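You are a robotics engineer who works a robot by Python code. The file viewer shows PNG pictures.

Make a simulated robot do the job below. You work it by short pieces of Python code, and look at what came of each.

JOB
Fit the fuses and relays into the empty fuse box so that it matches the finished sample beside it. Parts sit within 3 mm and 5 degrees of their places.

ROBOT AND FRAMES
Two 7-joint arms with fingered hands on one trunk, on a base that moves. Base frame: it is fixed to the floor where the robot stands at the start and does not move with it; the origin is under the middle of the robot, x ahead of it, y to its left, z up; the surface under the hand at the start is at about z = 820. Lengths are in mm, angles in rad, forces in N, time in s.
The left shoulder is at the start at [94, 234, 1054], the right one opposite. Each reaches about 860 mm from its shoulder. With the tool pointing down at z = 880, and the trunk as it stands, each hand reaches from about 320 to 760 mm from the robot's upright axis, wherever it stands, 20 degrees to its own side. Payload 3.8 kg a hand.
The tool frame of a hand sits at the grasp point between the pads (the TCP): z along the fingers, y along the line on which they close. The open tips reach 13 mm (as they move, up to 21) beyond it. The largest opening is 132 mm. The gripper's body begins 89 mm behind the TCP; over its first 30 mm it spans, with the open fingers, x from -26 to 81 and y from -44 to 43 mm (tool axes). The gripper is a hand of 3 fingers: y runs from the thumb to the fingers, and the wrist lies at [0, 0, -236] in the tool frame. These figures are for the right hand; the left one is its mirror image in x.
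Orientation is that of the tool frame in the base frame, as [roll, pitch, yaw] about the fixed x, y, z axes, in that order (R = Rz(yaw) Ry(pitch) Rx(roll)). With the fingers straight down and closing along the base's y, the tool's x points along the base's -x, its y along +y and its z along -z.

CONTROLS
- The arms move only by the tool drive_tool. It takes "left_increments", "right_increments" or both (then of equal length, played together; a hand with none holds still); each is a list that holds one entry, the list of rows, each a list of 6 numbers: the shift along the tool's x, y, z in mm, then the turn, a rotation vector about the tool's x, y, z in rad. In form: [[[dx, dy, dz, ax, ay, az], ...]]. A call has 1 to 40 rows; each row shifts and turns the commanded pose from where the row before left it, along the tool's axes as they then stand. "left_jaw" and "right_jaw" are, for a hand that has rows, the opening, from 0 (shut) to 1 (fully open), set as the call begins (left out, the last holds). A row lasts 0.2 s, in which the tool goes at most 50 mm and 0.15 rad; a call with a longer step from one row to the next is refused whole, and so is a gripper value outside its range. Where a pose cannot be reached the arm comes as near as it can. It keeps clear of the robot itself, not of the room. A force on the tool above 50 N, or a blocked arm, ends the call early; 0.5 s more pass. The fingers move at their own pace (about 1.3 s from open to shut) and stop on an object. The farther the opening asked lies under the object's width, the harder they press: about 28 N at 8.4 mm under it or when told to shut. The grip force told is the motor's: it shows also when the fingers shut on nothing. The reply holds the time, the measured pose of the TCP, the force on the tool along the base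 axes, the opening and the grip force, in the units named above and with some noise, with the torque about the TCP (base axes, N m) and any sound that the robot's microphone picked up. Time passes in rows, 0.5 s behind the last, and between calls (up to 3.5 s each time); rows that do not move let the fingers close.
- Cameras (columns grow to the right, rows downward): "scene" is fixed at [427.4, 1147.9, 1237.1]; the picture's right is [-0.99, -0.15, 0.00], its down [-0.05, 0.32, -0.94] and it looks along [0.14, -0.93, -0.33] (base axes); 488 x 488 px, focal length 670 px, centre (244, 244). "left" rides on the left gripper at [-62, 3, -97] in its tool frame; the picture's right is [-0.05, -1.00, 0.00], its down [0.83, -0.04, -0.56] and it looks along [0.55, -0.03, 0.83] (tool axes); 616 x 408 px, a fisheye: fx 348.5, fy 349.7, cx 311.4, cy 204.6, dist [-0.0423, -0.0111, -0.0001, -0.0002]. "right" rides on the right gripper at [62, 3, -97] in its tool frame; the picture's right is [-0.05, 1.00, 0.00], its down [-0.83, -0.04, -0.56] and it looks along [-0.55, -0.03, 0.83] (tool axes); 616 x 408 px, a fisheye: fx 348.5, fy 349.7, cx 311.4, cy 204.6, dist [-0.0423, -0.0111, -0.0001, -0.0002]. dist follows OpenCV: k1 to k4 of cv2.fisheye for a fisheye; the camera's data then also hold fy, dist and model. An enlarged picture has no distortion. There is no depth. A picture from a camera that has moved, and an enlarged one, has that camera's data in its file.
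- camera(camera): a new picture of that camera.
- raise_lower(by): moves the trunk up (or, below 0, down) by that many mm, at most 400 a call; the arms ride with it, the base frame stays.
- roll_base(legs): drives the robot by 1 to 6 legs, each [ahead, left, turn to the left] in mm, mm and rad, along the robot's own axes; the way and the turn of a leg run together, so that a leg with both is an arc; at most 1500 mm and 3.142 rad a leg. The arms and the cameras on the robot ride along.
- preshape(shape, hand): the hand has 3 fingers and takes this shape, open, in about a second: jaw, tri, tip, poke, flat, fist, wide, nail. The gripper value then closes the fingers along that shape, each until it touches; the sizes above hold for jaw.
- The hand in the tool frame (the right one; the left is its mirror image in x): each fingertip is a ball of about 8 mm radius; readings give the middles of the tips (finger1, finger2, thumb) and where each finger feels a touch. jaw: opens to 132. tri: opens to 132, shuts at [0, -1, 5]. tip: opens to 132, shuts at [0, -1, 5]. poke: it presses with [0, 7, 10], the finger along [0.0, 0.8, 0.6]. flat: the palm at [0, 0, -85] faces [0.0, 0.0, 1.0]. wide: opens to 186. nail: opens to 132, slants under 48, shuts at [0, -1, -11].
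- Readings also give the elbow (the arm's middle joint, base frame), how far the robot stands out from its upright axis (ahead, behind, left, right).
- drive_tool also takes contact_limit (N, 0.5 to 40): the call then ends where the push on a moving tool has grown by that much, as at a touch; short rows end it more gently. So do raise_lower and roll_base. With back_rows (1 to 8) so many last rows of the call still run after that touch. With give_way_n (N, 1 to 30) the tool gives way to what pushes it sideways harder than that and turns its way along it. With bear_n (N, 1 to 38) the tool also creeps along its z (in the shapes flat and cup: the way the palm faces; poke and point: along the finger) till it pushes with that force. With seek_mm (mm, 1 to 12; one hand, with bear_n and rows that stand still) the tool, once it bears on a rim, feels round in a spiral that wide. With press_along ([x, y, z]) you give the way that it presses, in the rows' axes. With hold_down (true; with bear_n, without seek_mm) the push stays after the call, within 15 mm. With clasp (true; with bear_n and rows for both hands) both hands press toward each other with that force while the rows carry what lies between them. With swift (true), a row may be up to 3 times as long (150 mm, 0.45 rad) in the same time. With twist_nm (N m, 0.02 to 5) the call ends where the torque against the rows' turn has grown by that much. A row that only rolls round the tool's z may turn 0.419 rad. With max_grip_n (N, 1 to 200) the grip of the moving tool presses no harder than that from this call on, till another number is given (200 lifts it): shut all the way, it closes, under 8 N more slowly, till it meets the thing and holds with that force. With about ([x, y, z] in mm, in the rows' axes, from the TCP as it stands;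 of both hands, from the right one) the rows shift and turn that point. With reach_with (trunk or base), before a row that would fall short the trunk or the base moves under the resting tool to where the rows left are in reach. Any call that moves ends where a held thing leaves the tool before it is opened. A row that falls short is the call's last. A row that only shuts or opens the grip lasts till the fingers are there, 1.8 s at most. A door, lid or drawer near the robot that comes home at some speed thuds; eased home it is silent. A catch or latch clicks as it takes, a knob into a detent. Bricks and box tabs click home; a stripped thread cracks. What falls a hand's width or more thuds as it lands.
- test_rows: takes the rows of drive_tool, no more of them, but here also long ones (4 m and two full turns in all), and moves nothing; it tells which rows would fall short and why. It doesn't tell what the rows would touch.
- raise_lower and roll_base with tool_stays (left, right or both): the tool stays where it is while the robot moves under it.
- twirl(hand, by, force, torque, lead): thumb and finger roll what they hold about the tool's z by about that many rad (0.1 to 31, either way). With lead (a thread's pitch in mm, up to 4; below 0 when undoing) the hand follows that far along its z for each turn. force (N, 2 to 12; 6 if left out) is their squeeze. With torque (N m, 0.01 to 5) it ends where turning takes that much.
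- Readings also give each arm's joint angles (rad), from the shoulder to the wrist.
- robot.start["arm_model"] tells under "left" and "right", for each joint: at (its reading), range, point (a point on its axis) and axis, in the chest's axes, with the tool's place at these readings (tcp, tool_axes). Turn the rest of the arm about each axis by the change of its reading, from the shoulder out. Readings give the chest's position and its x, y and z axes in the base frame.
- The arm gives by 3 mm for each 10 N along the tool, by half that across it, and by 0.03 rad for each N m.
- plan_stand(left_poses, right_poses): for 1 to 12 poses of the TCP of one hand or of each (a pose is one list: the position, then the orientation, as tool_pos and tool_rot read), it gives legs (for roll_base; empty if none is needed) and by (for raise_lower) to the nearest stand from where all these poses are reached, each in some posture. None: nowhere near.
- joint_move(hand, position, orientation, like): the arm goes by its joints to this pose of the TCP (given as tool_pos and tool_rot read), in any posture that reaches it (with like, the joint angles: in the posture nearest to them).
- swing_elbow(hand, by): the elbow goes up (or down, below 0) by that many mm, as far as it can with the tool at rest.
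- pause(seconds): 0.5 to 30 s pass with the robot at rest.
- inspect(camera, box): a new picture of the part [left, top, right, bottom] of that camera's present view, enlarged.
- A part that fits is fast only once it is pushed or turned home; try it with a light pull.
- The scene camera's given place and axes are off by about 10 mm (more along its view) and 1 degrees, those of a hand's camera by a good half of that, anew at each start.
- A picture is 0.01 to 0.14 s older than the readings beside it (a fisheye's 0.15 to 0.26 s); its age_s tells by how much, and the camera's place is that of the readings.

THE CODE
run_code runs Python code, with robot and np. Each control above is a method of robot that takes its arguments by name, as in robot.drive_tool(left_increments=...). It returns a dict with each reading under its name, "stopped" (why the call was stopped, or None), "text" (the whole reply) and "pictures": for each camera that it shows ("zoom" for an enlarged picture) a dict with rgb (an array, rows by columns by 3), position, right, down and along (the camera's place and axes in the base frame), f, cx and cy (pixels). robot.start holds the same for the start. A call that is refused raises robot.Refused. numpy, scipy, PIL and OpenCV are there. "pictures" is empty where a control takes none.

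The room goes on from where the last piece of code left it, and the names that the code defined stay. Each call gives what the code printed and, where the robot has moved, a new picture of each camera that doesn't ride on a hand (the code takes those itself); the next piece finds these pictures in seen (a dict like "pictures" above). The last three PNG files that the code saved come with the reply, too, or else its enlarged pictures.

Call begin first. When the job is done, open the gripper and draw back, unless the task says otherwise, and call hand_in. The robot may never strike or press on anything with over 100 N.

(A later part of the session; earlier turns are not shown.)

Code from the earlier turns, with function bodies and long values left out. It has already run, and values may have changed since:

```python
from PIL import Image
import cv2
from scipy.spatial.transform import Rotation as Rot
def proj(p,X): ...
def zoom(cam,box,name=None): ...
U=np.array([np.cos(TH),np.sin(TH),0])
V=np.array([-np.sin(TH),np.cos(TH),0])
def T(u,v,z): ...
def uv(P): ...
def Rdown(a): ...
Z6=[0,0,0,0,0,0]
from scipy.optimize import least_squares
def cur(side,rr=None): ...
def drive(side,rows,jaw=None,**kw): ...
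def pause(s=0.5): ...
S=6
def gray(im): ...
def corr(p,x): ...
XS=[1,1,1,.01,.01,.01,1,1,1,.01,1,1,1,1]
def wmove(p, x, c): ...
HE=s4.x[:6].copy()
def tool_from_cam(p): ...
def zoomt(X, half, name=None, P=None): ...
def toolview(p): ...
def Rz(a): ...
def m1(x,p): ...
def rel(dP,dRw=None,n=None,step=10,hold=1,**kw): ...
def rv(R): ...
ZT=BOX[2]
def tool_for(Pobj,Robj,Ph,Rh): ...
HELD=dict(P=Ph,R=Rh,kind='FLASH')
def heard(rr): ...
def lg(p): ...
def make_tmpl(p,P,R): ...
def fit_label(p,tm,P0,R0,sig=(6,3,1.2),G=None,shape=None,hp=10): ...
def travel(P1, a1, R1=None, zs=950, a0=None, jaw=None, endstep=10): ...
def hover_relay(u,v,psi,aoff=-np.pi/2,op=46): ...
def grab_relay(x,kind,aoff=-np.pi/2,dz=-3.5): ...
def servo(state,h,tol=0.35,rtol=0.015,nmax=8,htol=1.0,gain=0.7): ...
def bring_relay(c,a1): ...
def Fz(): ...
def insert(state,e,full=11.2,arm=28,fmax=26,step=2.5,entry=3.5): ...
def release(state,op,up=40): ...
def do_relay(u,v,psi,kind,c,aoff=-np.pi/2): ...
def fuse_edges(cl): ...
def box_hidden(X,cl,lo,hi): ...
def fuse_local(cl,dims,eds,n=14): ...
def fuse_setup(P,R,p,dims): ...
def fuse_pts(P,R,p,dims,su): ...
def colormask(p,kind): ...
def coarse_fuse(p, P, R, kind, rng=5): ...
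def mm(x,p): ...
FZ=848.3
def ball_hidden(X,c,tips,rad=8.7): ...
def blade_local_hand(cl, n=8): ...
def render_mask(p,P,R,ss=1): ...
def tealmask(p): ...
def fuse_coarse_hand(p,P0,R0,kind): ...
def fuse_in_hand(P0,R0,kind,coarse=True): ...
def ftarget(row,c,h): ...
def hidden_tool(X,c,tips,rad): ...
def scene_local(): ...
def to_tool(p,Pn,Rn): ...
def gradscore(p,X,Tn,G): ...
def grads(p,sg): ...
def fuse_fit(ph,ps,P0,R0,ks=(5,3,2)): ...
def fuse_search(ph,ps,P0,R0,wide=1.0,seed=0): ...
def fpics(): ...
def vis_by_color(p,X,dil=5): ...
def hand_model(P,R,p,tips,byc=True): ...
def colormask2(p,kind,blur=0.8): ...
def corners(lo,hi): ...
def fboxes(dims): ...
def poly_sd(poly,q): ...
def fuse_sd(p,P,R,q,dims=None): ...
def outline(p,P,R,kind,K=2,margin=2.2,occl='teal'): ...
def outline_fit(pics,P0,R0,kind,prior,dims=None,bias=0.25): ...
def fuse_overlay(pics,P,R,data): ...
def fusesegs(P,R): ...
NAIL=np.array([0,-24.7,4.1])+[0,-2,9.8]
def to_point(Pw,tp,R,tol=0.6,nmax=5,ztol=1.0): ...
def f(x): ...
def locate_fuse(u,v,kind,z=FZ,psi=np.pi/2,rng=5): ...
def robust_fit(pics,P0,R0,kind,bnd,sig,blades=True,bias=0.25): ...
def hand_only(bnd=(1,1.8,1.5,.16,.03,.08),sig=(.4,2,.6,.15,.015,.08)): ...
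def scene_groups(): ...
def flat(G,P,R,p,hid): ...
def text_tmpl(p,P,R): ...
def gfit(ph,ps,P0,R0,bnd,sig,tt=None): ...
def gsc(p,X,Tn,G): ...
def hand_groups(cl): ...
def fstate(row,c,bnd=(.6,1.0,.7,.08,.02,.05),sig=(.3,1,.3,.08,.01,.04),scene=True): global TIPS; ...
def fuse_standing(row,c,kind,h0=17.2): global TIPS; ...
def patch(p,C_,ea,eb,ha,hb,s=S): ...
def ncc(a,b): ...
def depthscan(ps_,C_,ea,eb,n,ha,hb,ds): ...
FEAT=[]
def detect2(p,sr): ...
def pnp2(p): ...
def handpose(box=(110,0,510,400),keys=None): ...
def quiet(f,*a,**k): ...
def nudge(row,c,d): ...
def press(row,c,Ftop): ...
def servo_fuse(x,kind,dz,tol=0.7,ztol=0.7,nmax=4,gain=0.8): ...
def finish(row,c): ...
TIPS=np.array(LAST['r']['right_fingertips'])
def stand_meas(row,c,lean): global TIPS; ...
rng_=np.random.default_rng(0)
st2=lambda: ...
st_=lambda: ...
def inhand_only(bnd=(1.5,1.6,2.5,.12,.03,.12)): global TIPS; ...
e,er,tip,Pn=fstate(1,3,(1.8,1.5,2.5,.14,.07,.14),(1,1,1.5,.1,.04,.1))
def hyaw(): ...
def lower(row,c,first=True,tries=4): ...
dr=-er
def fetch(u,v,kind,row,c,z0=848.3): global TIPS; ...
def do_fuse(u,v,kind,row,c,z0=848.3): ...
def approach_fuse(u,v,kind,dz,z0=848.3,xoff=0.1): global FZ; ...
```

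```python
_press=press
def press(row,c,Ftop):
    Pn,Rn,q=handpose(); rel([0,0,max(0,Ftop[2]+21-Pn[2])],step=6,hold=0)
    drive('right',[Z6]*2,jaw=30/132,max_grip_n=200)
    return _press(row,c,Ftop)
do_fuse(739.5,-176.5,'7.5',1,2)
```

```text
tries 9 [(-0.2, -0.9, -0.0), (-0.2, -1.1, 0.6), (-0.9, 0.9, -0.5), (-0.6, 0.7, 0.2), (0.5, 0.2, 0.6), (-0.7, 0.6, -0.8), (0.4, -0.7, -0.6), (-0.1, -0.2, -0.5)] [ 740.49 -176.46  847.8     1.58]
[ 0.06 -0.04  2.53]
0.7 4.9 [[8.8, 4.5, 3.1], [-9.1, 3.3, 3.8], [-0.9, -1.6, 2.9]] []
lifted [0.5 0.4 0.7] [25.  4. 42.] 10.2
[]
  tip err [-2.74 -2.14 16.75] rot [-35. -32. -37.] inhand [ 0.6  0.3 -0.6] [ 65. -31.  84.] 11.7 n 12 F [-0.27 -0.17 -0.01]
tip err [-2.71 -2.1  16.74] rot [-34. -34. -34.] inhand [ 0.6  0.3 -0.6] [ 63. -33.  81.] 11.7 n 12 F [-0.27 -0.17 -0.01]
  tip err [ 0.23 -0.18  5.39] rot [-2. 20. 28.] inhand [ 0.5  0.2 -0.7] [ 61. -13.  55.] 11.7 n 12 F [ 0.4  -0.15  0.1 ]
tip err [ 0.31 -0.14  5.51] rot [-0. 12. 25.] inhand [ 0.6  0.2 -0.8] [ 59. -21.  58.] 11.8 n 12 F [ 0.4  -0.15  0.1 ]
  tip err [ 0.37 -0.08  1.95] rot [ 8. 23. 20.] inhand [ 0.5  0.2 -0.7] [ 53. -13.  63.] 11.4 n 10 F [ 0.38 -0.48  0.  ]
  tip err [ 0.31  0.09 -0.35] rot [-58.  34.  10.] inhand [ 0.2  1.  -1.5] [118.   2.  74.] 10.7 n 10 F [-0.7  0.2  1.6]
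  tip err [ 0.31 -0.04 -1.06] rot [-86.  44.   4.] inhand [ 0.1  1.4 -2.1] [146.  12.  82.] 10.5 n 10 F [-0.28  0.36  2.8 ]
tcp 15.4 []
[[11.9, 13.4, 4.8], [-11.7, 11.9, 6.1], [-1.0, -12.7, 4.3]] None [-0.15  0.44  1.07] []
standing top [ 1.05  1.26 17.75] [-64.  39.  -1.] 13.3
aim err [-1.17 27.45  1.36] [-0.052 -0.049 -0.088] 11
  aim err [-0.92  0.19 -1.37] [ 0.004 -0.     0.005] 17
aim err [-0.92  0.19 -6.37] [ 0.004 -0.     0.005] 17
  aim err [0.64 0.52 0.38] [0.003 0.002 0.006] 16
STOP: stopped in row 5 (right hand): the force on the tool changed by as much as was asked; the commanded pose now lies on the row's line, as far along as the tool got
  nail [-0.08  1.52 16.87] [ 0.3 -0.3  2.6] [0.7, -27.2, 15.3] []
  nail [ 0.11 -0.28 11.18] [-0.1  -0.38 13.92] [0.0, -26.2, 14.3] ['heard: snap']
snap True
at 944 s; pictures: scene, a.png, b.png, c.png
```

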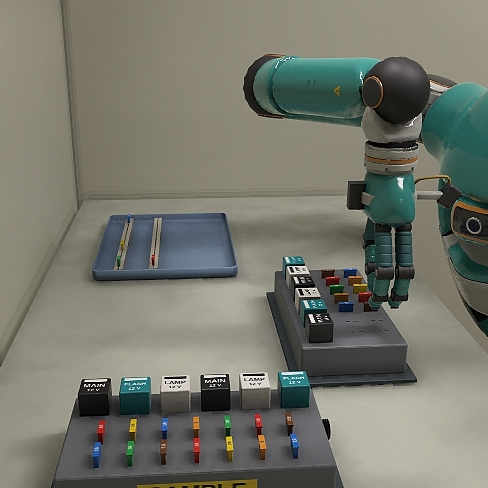

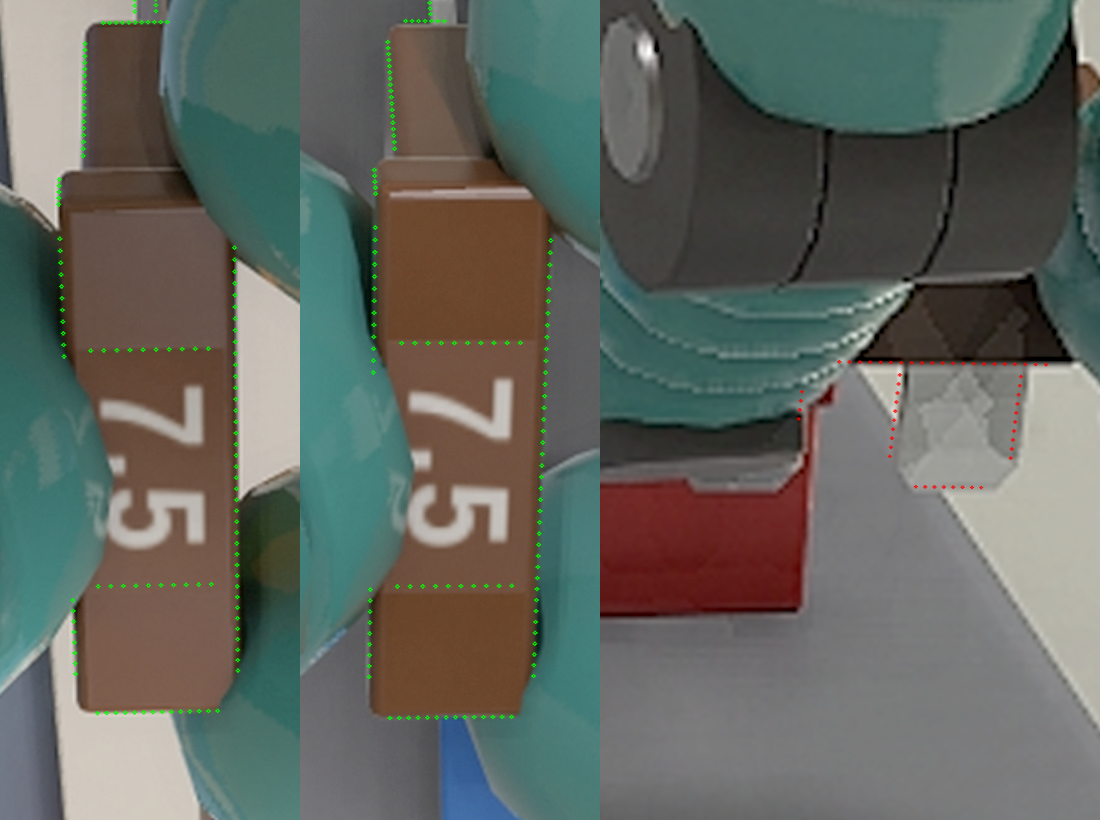

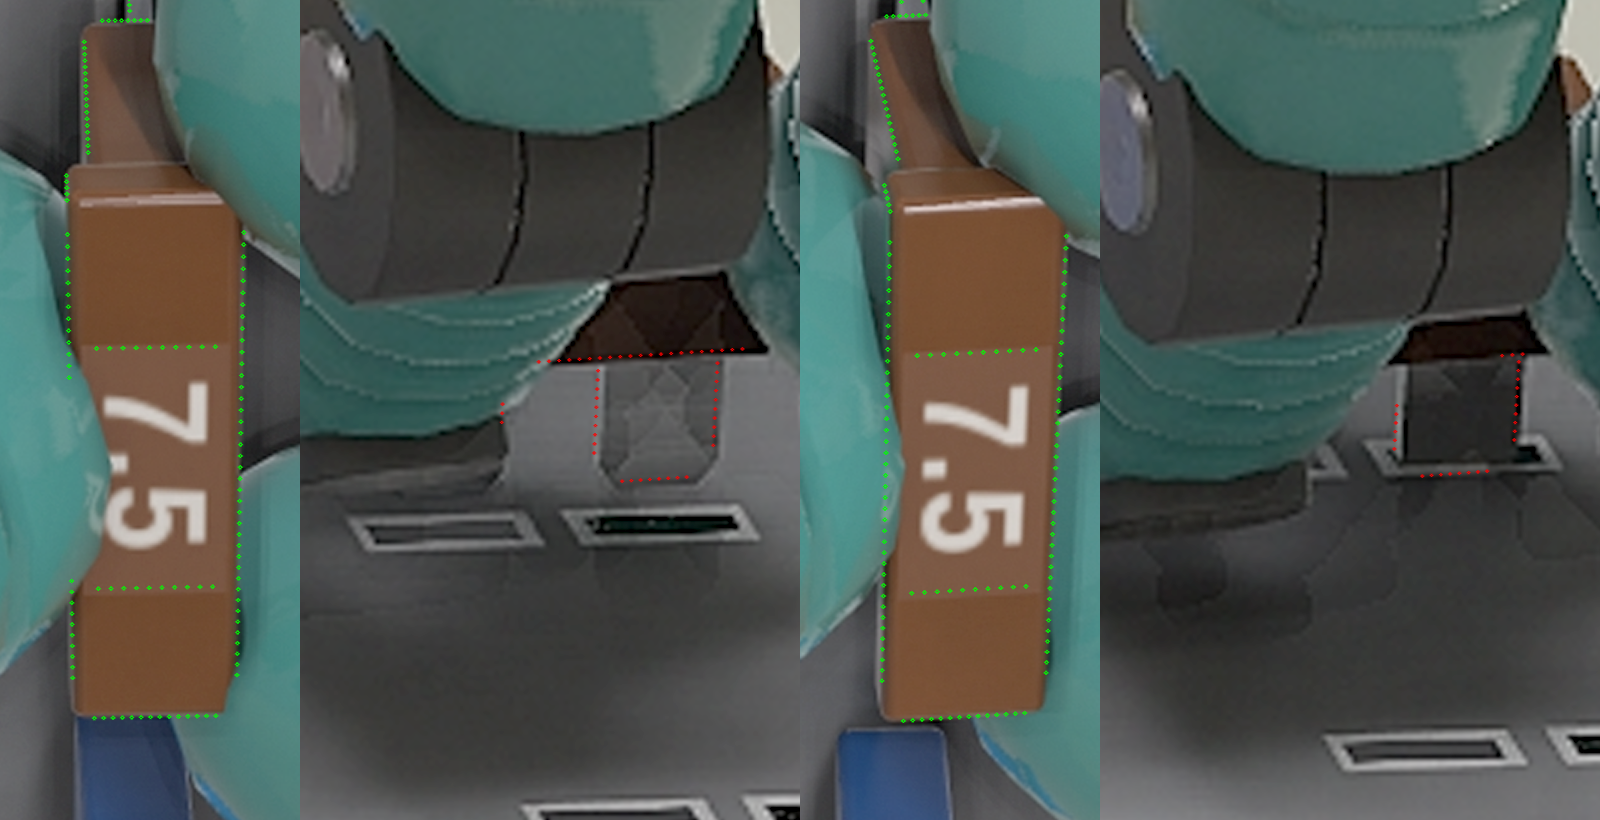

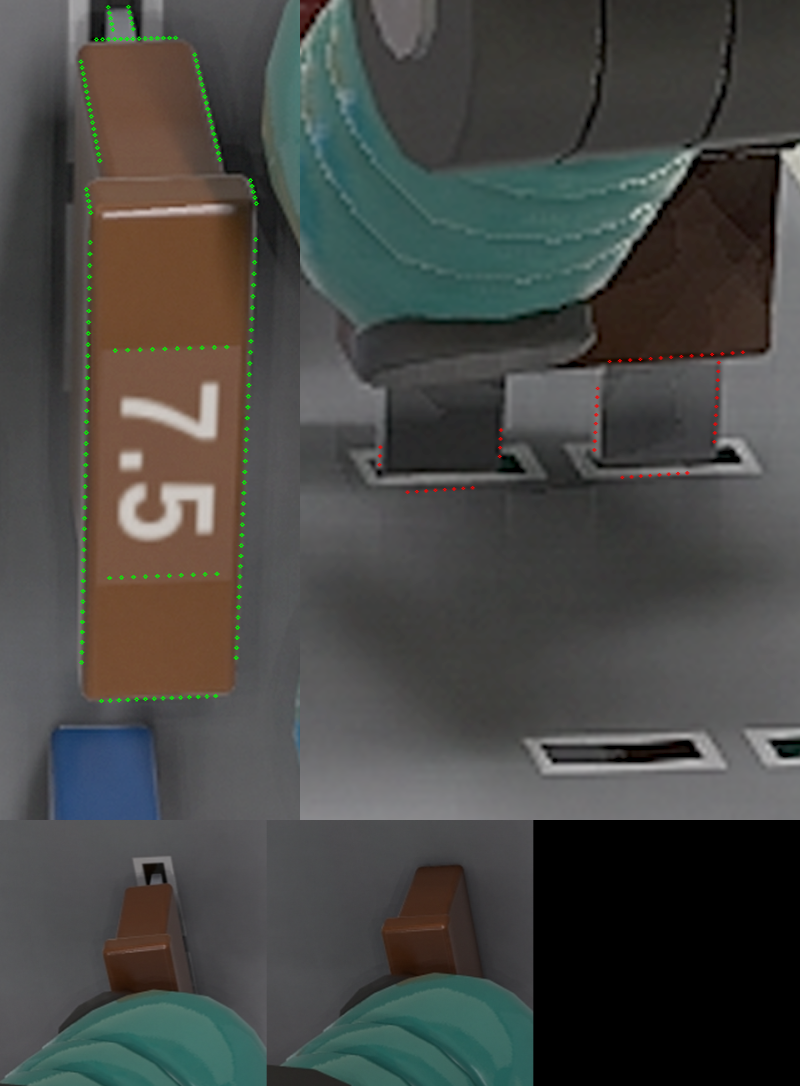

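```python
do_fuse(795,-100,'20',0,1)
```

```text
tries 5 [(-0.4, -0.0, -14.5), (1.6, -1.0, 1.1), (-0.8, -0.8, 1.4), (1.5, 0.9, -2.0), (1.5, -0.0, -0.3), (0.5, 0.1, -0.1)] [795.57 -99.67 848.83   1.58]
[-0.24 -0.59  2.1 ]
0.4 5.2 [[9.1, 3.6, 3.1], [-10.2, 2.9, 2.8], [-0.5, -2.2, 2.4]] []
lifted [ 0.1  0.7 -0.2] [45. 13.  7.] 9.6
[]
  tip err [-0.39 -1.91 14.7 ] rot [ 6. 15. -7.] inhand [ 0.2  0.7 -1.1] [42. 28. 13.] 12.2 n 7 F [ 0.36  0.12 -0.16]
  tip err [-1.26 -0.47  4.16] rot [24. 34. -0.] inhand [ 0.1  0.7 -0.8] [17. 46.  7.] 10.8 n 7 F [ 0.13 -0.26 -0.07]
  tip err [-0.41 -0.24  4.97] rot [-28. -21.  -6.] inhand [ 0.3  0.8 -1.3] [47. 26. 12.] 11.2 n 8 F [ 0.27  0.06 -0.52]
  tip err [-0.66  0.04  0.89] rot [  5. -12.   3.] inhand [ 0.2  0.8 -1.5] [15. 33.  4.] 11.0 n 8 F [ 0.19 -0.1   0.66]
  tip err [0.03 0.11 0.86] rot [10. -2.  6.] inhand [ 0.2  0.8 -1.4] [10. 43.  1.] 11.1 n 7 F [-0.19  0.47  0.16]
STOP: stopped in row 4 (right hand): the force on the tool changed by as much as was asked; the commanded pose now lies on the row's line, as far along as the tool got
  tip err [ 0.58 -0.01 -0.73] rot [-60. -25.   6.] inhand [ 0.2  1.1 -2.4] [78. 21. -1.] 10.7 n 8 F [-1.  -0.6  0.2]
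  tip err [ 0.52 -0.05 -0.76] rot [-64. -19.   2.] inhand [ 0.1  1.1 -2.4] [83. 27.  2.] 10.7 n 8 F [-0.64 -0.53 -0.46]
  tip err [ 0.44 -0.01 -0.54] rot [-124.  -47.   -6.] inhand [ 0.3  1.4 -2.9] [144.  -1.   9.] 10.3 n 7 F [ 1.02 -0.46  2.2 ]
  tip err [ 0.08 -0.23 -0.22] rot [-77. -50.  -6.] inhand [ 0.6  1.2 -3.4] [97. -3. 10.] 10.2 n 8 F [-0.11 -0.03  2.51]
  tip err [ 0.21 -0.22 -0.87] rot [-26. -66. -11.] inhand [ 0.2  0.9 -2.9] [ 47. -19.  16.] 10.5 n 8 F [1.5  0.98 2.82]
tcp 14.9 []
[[11.7, 11.8, 4.8], [-12.0, 10.5, 5.1], [-0.6, -12.0, 4.3]] None [0.   0.42 1.31] []
standing top [-1.1  -0.2  18.08] [ 19. -65.   6.] 14.3
aim err [-1.76 24.74  0.3 ] [-0.03   0.039 -0.01 ] 9
  aim err [-0.52  0.57  0.85] [ 0.     0.002 -0.005] 10
aim err [-0.52  0.57 -4.16] [ 0.     0.002 -0.005] 10
  aim err [-0.6   0.61  0.1 ] [ 0.001  0.001 -0.004] 10
  nail [-0.28 -0.27 17.96] [-0.9 -0.3  1.6] [-4.8, -27.3, 14.7] []
  nail [-1.56  0.2  10.87] [ 0.63  0.21 12.91] [0.5, -26.6, 15.0] ['heard: snap']
snap True
at 985 s; pictures: scene, a.png, b.png, c.png
```

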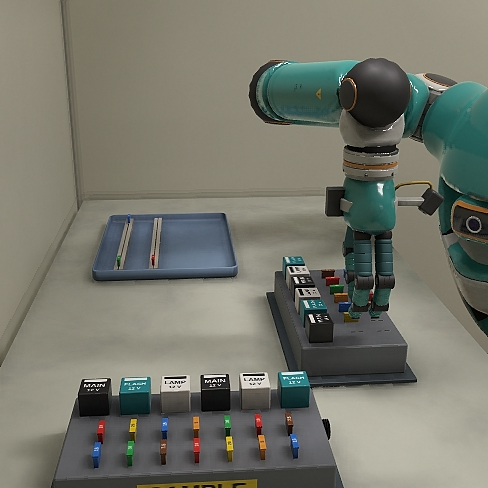

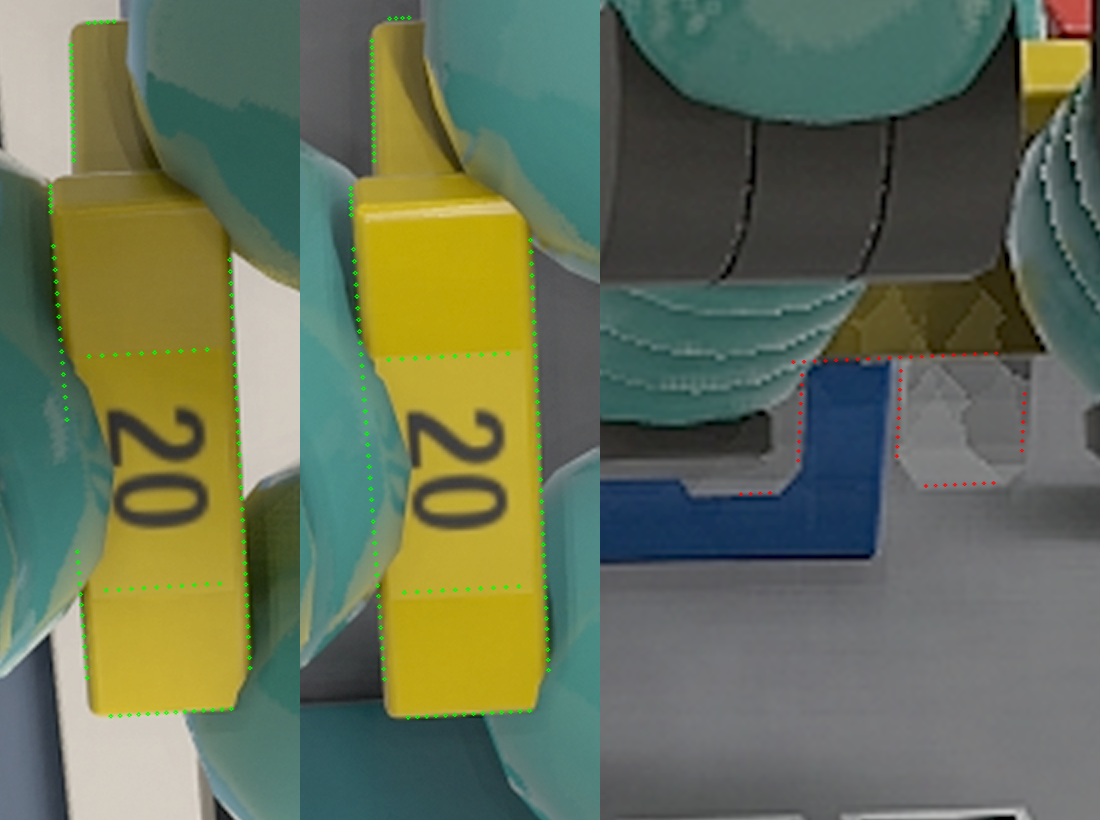

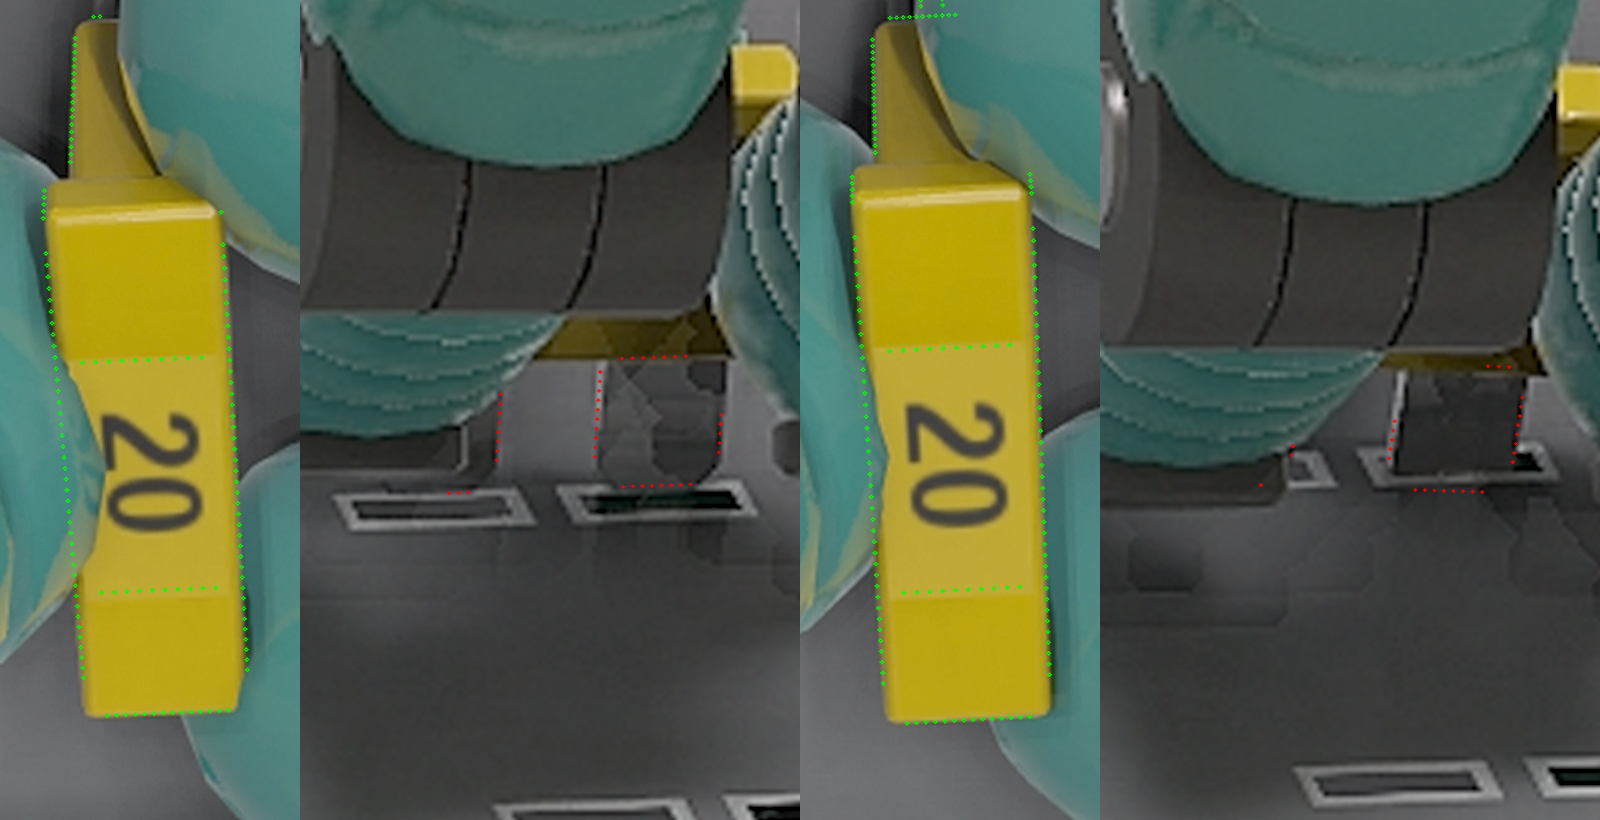

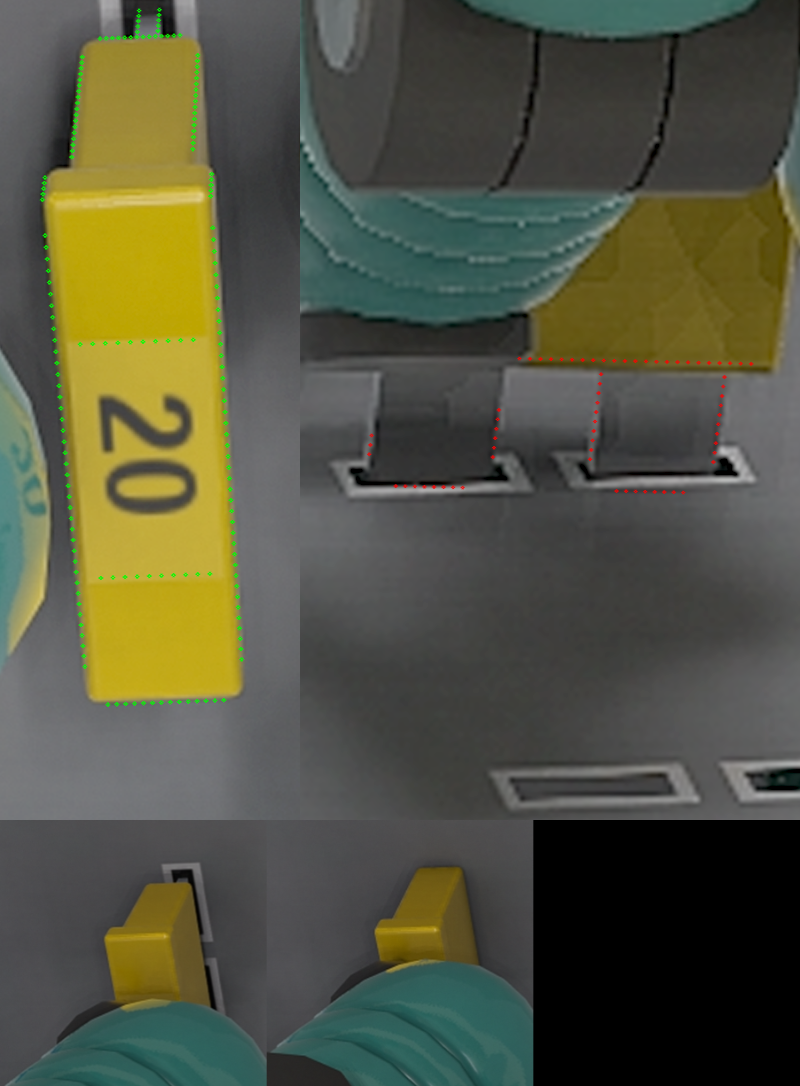

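```python
do_fuse(795,-24,'30',1,1)
```

```text
tries 4 [(3.7, 1.6, -14.1), (-0.3, 0.0, -0.2), (1.6, 0.7, -0.3), (0.4, -0.9, -0.2), (0.6, -0.0, 0.7)] [795.78 -24.   847.19   1.58]
[-0.05 -0.73  1.26]
0.1 4.8 [[9.1, 2.6, 5.0], [-9.2, 1.8, 4.5], [0.3, -1.7, 3.6]] []
lifted [ 0.4  0.1 -0.5] [145.   2.  -4.] 9.5
[]
  tip err [-1.92 -2.05 13.59] rot [ 6. 49.  8.] inhand [ 0.4 -0.1 -1.5] [138.  45.  -6.] 11.8 n 9 F [0.21 0.05 0.25]
  tip err [1.4  0.48 5.29] rot [ 0.  2. -5.] inhand [ 0.1 -0.1 -1.1] [141.  47.  -6.] 11.1 n 9 F [ 0.06  0.07 -0.05]
  tip err [0.44 0.41 5.22] rot [ -7.  -0. -12.] inhand [ 0.3 -0.1 -1.5] [148.  45.   1.] 11.0 n 8 F [0.32 0.17 0.13]
  tip err [0.46 0.44 5.23] rot [ -4.  -2. -11.] inhand [ 0.4 -0.1 -1.5] [146.  44.   0.] 11.1 n 8 F [0.32 0.17 0.13]
few landmarks 0

Traceback (most recent call last):
  File "code89", line 5, in st_
    o=fstate(row,c,(.9,1.0,.9,.1,.04,.07),(.5,1,.5,.1,.02,.06)); assert abs(hyaw())<0.3,'twisting'; return o
  File "code62", line 22, in fstate
    Pn,Rn,q,ph,ps=fpics()
                  ~~~~~^^
  File "code48", line 58, in fpics
    Pn,Rn,q=handpose(); ph=toolview(zoomt(cur('right')[0]+[0,0,-6],52)); ps=to_tool(zoom_s(Pn-[0,0,10]),Pn,Rn); return Pn,Rn,q,ph,ps
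            ~~~~~~~~^^
  File "code67", line 42, in handpose
    zr=corr(zoom('right',box),HE); q=pnp2(zr); assert q['n']>=2; return tool_from_cam(q)+(q,)
                                                      ^^^^^^^^^
AssertionError
at 1006 s; pictures: scene, a.png
```

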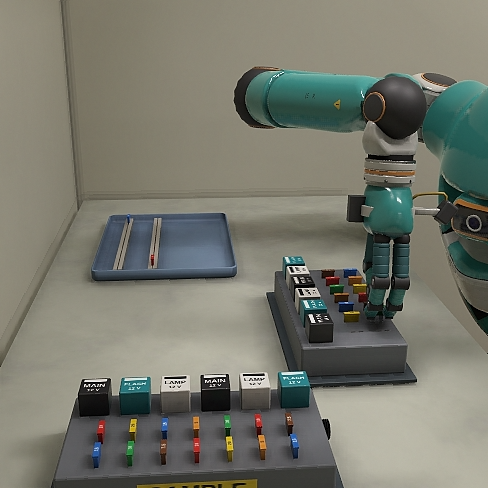

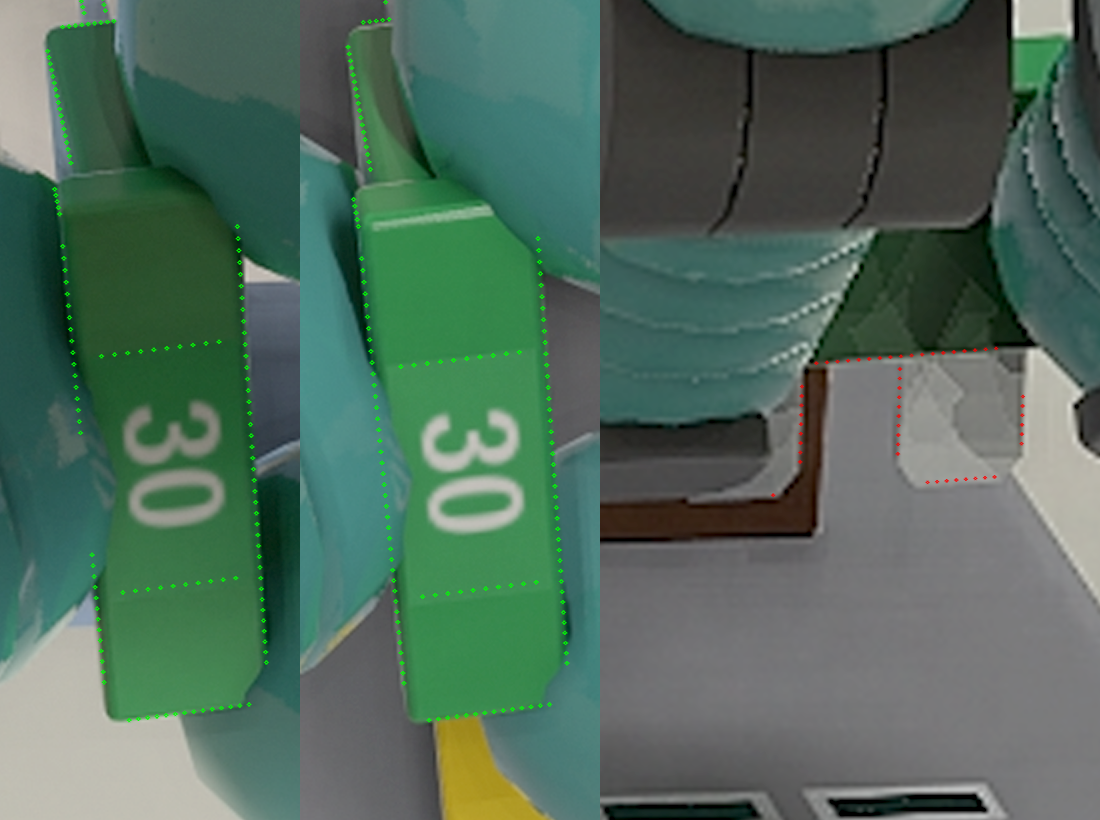

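```python
z=zoom('right',(110,0,510,400),'a.png')
print(Fz())
try:
    Pn,Rn,q=handpose(); print(uv(Pn),q['n'])
except Exception as e: print('fail',e)
```

```text
[-0.12  0.2  -0.08]
few landmarks 0
fail
at 1006 s; pictures: a.png
```

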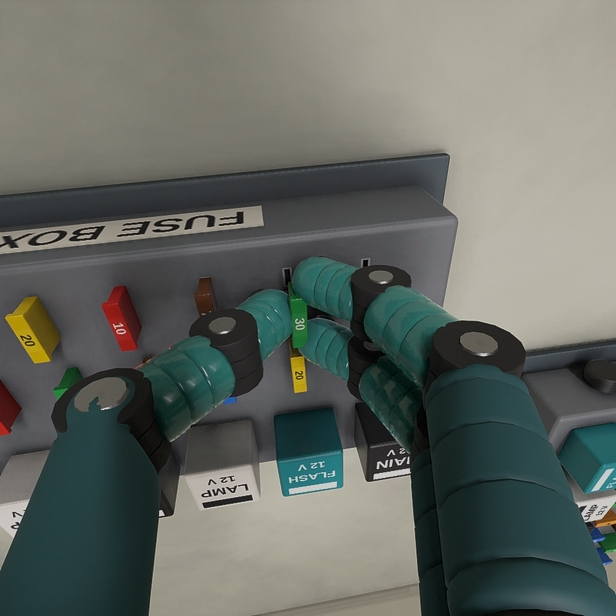

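```python
q=HELD['q']; print(q['dx'],q['n'],q['rms']); print([ (a[0].keys(), uv(a[0]['C']).round(1)) for a in q['d']][:2]); print([uv(a[0]['C']).round(1) for a in q['d']])
print(cur('right'))
```

```text
[-5.71108493e-01 -3.22786174e-01 -3.28636889e-01 -2.65955898e-04
  1.40214663e-03 -6.51753974e-04] 8 0.06747135428207685
[(dict_keys(['name', 'C', 'ea', 'eb', 'ha', 'hb', 't']), array([535.4, 262.4, 892.8])), (dict_keys(['name', 'C', 'ea', 'eb', 'ha', 'hb', 't']), array([535.3, 273.4, 892.8]))]
[array([535.4, 262.4, 892.8]), array([535.3, 273.4, 892.8]), array([535.5, 224.4, 892.3]), array([535.5, 235.4, 892.3]), array([535.2, 300.4, 892.3]), array([433.4, 199.5, 846.5]), array([433.3, 221.5, 846.5]), array([433.2, 243.5, 846.5])]
(array([379. , 366.7, 885.2]), array([[-0.97380219, -0.22720233,  0.00940234],
       [-0.22348678,  0.96387414,  0.14491479],
       [-0.04198765,  0.13901704, -0.98939946]]))
at 1006 s; pictures: none, as the robot has not moved
```

```python
zr=corr(zoom('right',(110,0,510,400)),HE)
im=zr['rgb'].copy()
for F in FEAT:
    cs=proj(zr,[F['C']+a*F['ha']*F['ea']+b*F['hb']*F['eb'] for a,b in[(-1,-1),(-1,1),(1,1),(1,-1)]])
    if cs.min()<2 or cs.max()>613: continue
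    cv2.polylines(im,[cs.round().astype(np.int32)],True,(255,0,0),1)
    g=gray(patch(zr,F['C'],F['ea'],F['eb'],F['ha']+5,F['hb']+5)); m=cv2.matchTemplate(g,F['t'],cv2.TM_CCOEFF_NORMED)
    ij=np.unravel_index(m.argmax(),m.shape); print(F['name'],round(m.max(),2),(5-np.array(ij)/S).round(1))
Image.fromarray(cv2.resize(im,None,fx=2,fy=2)).save('a.png')
print(zr['position'],zr.get('age_s'),tool_from_cam(zr))
```

```text
('R', 1, -5.5) 0.96 [-3.8 -0.5]
('R', 1, 5.5) 0.96 [-3.8 -0.7]
('R', 2, -5.5) 0.96 [-3.8  0.2]
('R', 2, 5.5) 0.96 [-3.8  0. ]
('R', 3, -5.5) -0.18 [5. 5.]
('R', 3, 5.5) 0.26 [2.3 5. ]
('R', 4, 5.5) 0.24 [5. 5.]
('R', 0, -5.5) 0.97 [-4.  -1.3]
('R', 0, 5.5) 0.66 [-4.2 -5. ]
('L', 0, -11) 0.96 [-3.8 -1.7]
('L', 0, 11) 0.96 [-4.  -1.3]
('L', 0, 33) 0.96 [-4. -1.]
('S', 0, 0, -4.65) 0.26 [-2.8 -0.8]
('S', 0, 0, 4.65) 0.28 [0.  4.7]
('S', 0, 1, -4.65) 0.5 [-5.  -2.2]
('S', 0, 1, 4.65) 0.45 [-1.5 -3.8]
('S', 0, 2, -4.65) 0.3 [4.2 2.2]
('S', 0, 2, 4.65) 0.29 [-5.   2.2]
('S', 0, 3, -4.65) 0.36 [0.5 4.5]
('S', 0, 3, 4.65) 0.36 [-2.8 -3.8]
('S', 0, 4, -4.65) 0.39 [-3.8  1.3]
('S', 0, 4, 4.65) 0.27 [4.2 2. ]
('S', 1, 0, -4.65) 0.49 [-2.  -1.2]
('S', 1, 0, 4.65) 0.38 [-1.8 -5. ]
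('S', 1, 1, -4.65) 0.69 [-2.  -0.7]
('S', 1, 1, 4.65) 0.44 [ 2. -1.]
('S', 1, 2, -4.65) 0.43 [-2.3  0.7]
('S', 1, 2, 4.65) 0.37 [-4.  -4.5]
('S', 1, 3, -4.65) 0.5 [-2.8  1.3]
('S', 1, 3, 4.65) 0.44 [-5.   1.2]
('S', 1, 4, -4.65) 0.48 [-2.  2.]
('S', 1, 4, 4.65) 0.43 [-4.7  1.8]
[308.02191493 341.39701282 984.10934498] 0.215 (array([378.28872978, 365.39880835, 885.8038129 ]), array([[-0.97359072, -0.22797514,  0.01218385],
       [-0.22383218,  0.96368222,  0.14565619],
       [-0.04494735,  0.13908238, -0.98926024]]))
at 1006 s; pictures: a.png
```

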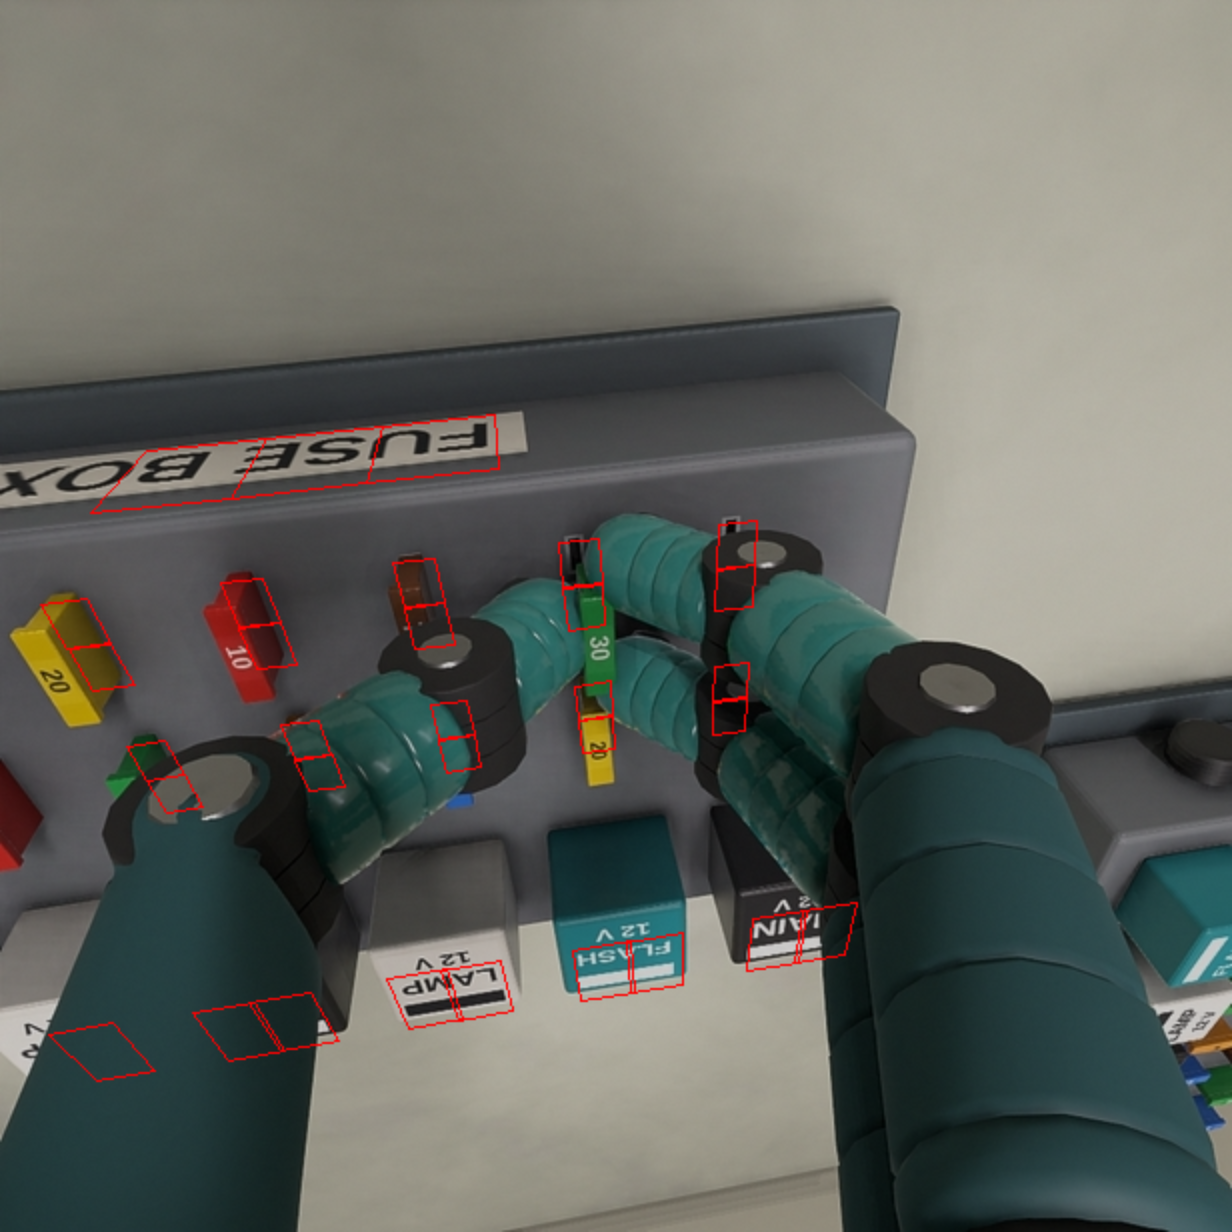

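```python
def pnp2(p):
    p0=p; c0_=tool_from_cam(p)[0]; x=np.zeros(6)
    for it in range(2):
        d=detect2(p,3.0 if it==0 else 1.0)
        if it==0 and len(d)<5:
            d2=detect2(p,6.0)
            if len(d2)>len(d): d=d2
        if len(d)<2: print('few landmarks',len(d)); break
        X=np.array([F['C'] for F,*_ in d]); px=np.array([a[1] for a in d])
        f=lambda x:np.concatenate([(proj(wmove(p0,x,c0_),X)-px).ravel(),x[:3]*0.12/1.0,x[3:]*0.12/0.0015])
        s=least_squares(f,x,x_scale=XS[:6],loss='cauchy',f_scale=0.3); x=s.x; p=wmove(p0,x,c0_)
    p=dict(p); p['n']=len(d); p['rms']=np.median(abs(s.fun[:-6])) if len(d)>=2 else 9; p['dx']=x; p['d']=d
    return p
for k in range(3):
    Pn,Rn,q=handpose(); print(uv(Pn).round(2),q['n'],q['rms'].round(2),uv(q['dx'][:3]).round(2),(q['dx'][3:]*1000).round(1))
    r=pause(0.5)
fstate(1,1,(.9,1.0,.9,.1,.04,.07),(.5,1,.5,.1,.02,.06)); Image.fromarray(HELD['im']).save('a.png')
```

```text
[454.07 267.63 887.56] 8 0.04 [0.93 0.63 1.75] [ 0.9  0.2 -1. ]
[453.79 267.6  886.36] 8 0.06 [ 0.53  0.3  -0.01] [-0.3  1.2 -0.6]
[453.86 267.52 886.44] 8 0.06 [0.59 0.22 0.06] [-0.2  0.9 -0.7]
  tip err [0.55 0.7  1.82] rot [-31.  -9. -39.] inhand [ 0.1  0.6 -1.5] [172.  34.  26.] 11.4 n 8 F [ 0.27 -0.04  0.03]
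at 1007 s; pictures: scene, a.png
```

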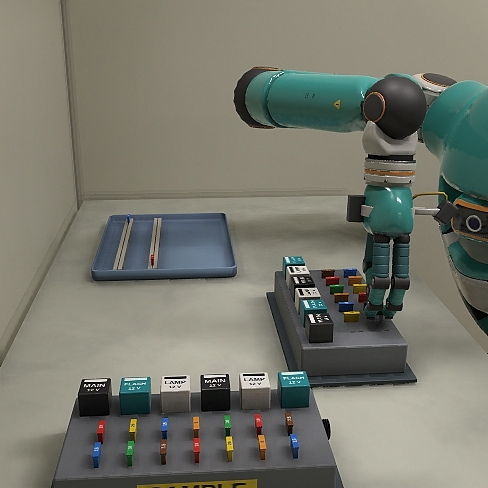

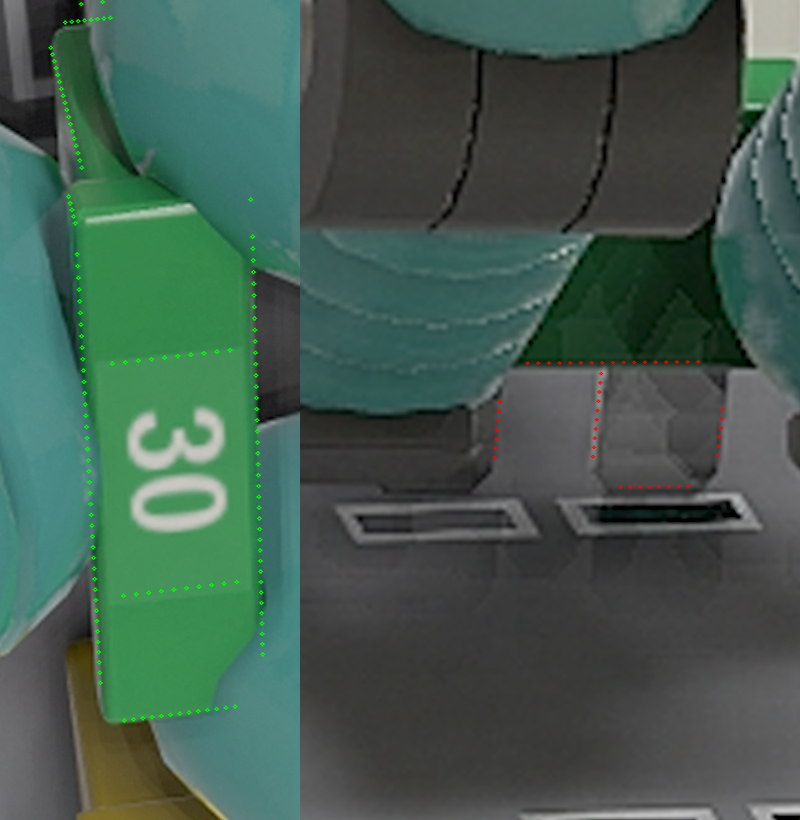

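```python
ok=lower(1,1,first=False); print(ok)
if ok: finish(1,1)
```

```text
tip err [0.71 0.13 1.64] rot [  5.   6. -22.] inhand [-0.5  0.9 -1.5] [183.   9. 102.] 11.1 n 9 F [0.15 0.06 0.04]
  tip err [-0.22  0.24  1.62] rot [  6.  10. -22.] inhand [-0.5  0.9 -1.4] [181.  14. 102.] 11.0 n 9 F [-0.11  0.44 -0.1 ]
  tip err [-0.17  0.95  0.16] rot [43.  9. -3.] inhand [-0.6  1.  -1.5] [145.  13.  83.] 10.2 n 9 F [ 0.9 -0.1  1.4]
tcp 17.2 []
  tip err [0.49 0.07 2.  ] rot [ 12.   5. -42.] inhand [-0.7  1.  -1.6] [175.   7. 123.] 11.0 n 9 F [ 0.35  0.03 -0.1 ]
  tip err [-0.13  0.03  1.13] rot [ 10.  -3. -34.] inhand [-0.7  1.  -1.6] [178.   1. 113.] 10.6 n 9 F [-0.12 -0.06  0.1 ]
  tip err [ 0.05  0.53 -0.61] rot [-13.   8. -15.] inhand [-0.7  1.3 -2. ] [200.  13.  95.] 10.4 n 9 F [ 0.  -1.   1.9]
  tip err [-0.12 -0.06 -0.9 ] rot [17.  9. -5.] inhand [-0.9  1.2 -2.1] [170.  15.  85.] 10.6 n 9 F [-0.03 -0.3   2.54]
tcp 15.6 []
True
[[12.2, 12.7, 6.7], [-12.3, 12.2, 5.1], [-0.1, -13.4, 2.8]] [None, None, [1.6, -22.9, 2.4]] [-0.51  0.45  1.48] []
standing top [ 0.04  2.42 17.99] [-112.   -5.    1.] 14.3
Traceback (most recent call last):
  File "code100", line 2, in <module>
    if ok: finish(1,1)
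           ~~~~~~^^^^^
  File "code76", line 17, in finish
    t=uv(Ftop-ftarget(row,c,0)[0]); assert 15.5<t[2]<18.5 and abs(t[1])<2.2 and abs(t[0])<1.7
                                           ^^^^^^^^^^^^^^^^^^^^^^^^^^^^^^^^^^^^^^^^^^^^^^^^^^
AssertionError
at 1021 s; pictures: scene, b.png, c.png
```

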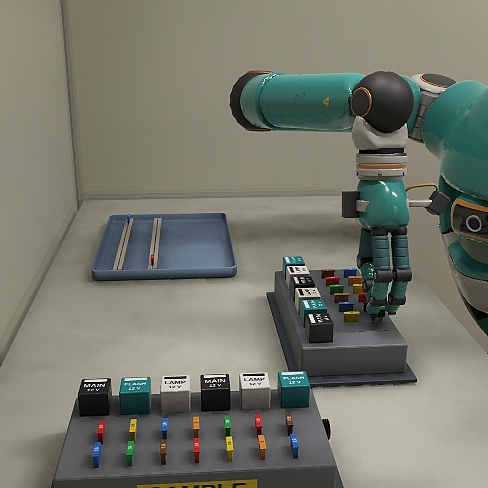

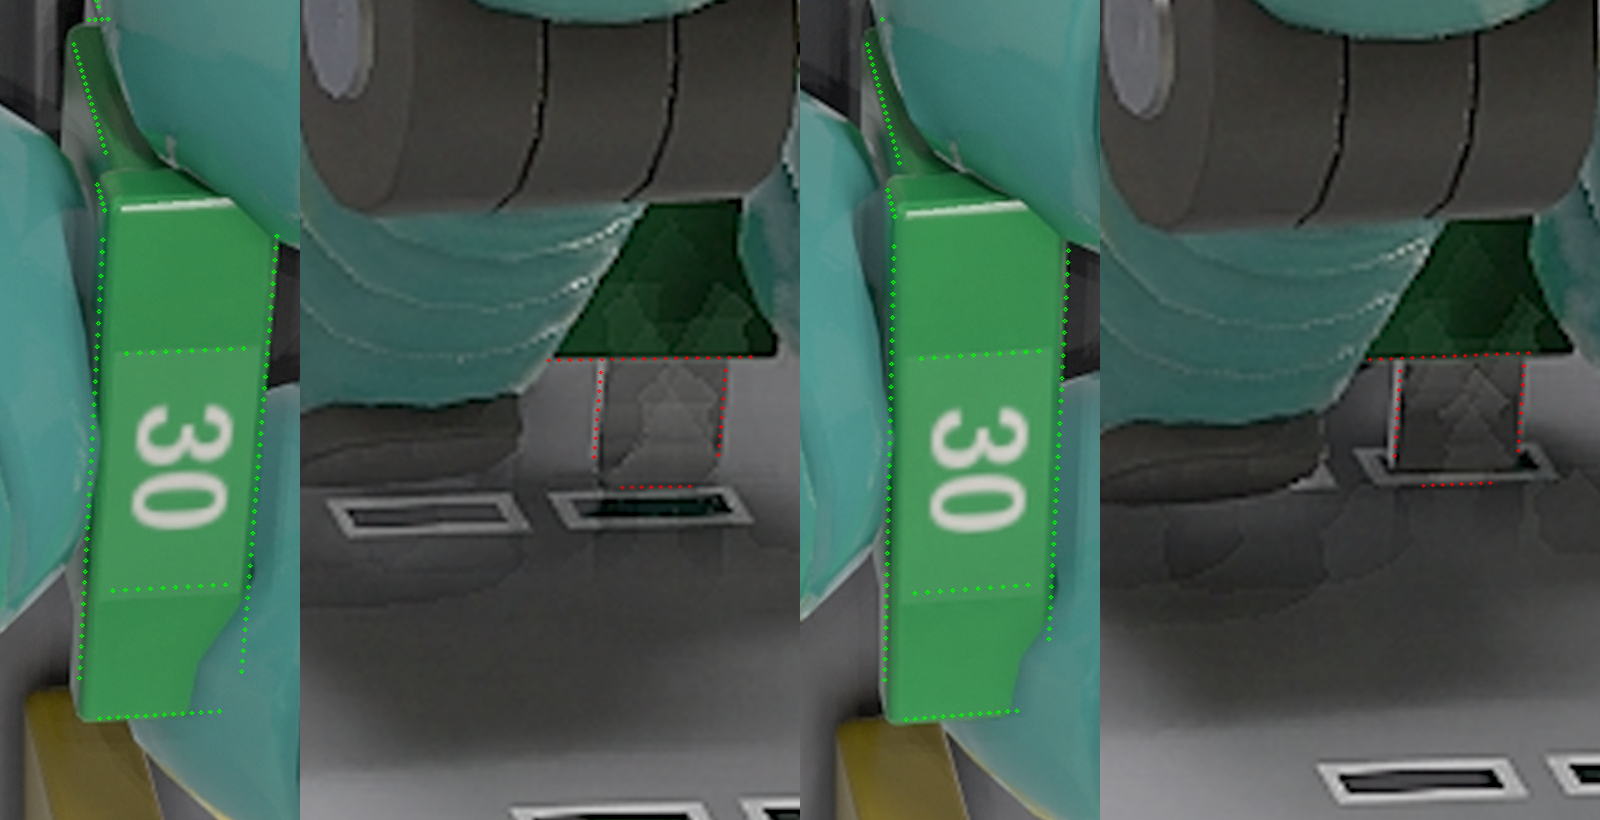

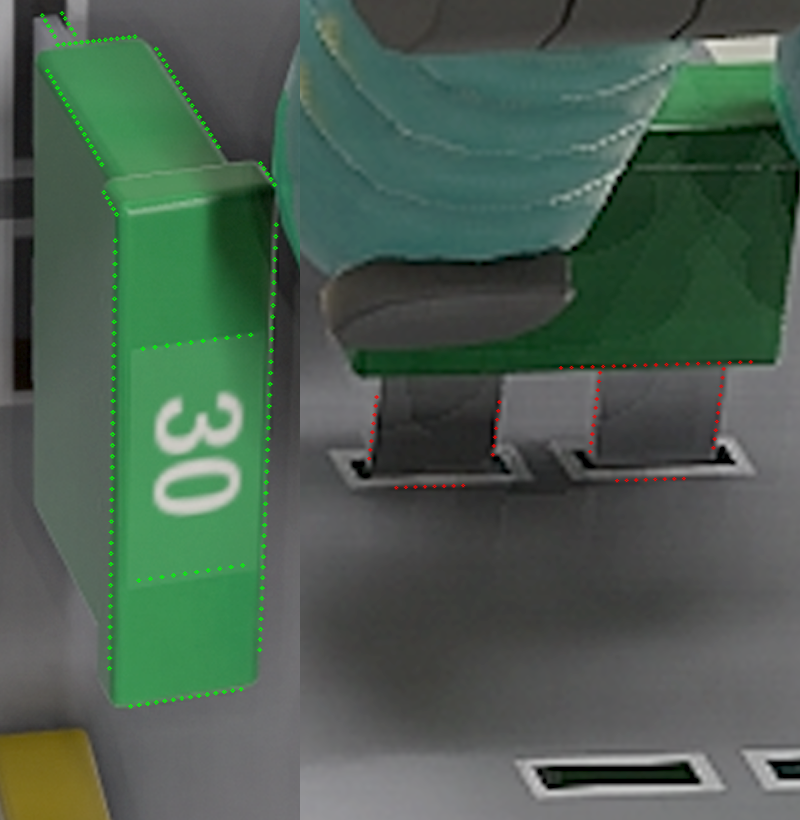

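```python
r=pause(0.5); Pn,Rn,q=handpose(); print(uv(Pn-ftarget(1,1,0)[0]).round(2), r['right_fingertips'], r.get('right_touch'))
for t in r['right_fingertips']: print(uv(Pn+Rn@t-ftarget(1,1,0)[0]).round(1))
print(NAIL)
```

```text
[ 0.56 -0.07 25.04] [[12.2, 12.7, 6.7], [-11.4, 12.6, 6.3], [-0.6, -13.9, 3.3]] None
[-12.7  12.6  20.7]
[10.9 14.4 21.4]
[  2.3 -13.   19.2]
[  0.  -26.7  13.9]
at 1021 s; pictures: scene, 2339_zoom.png
```

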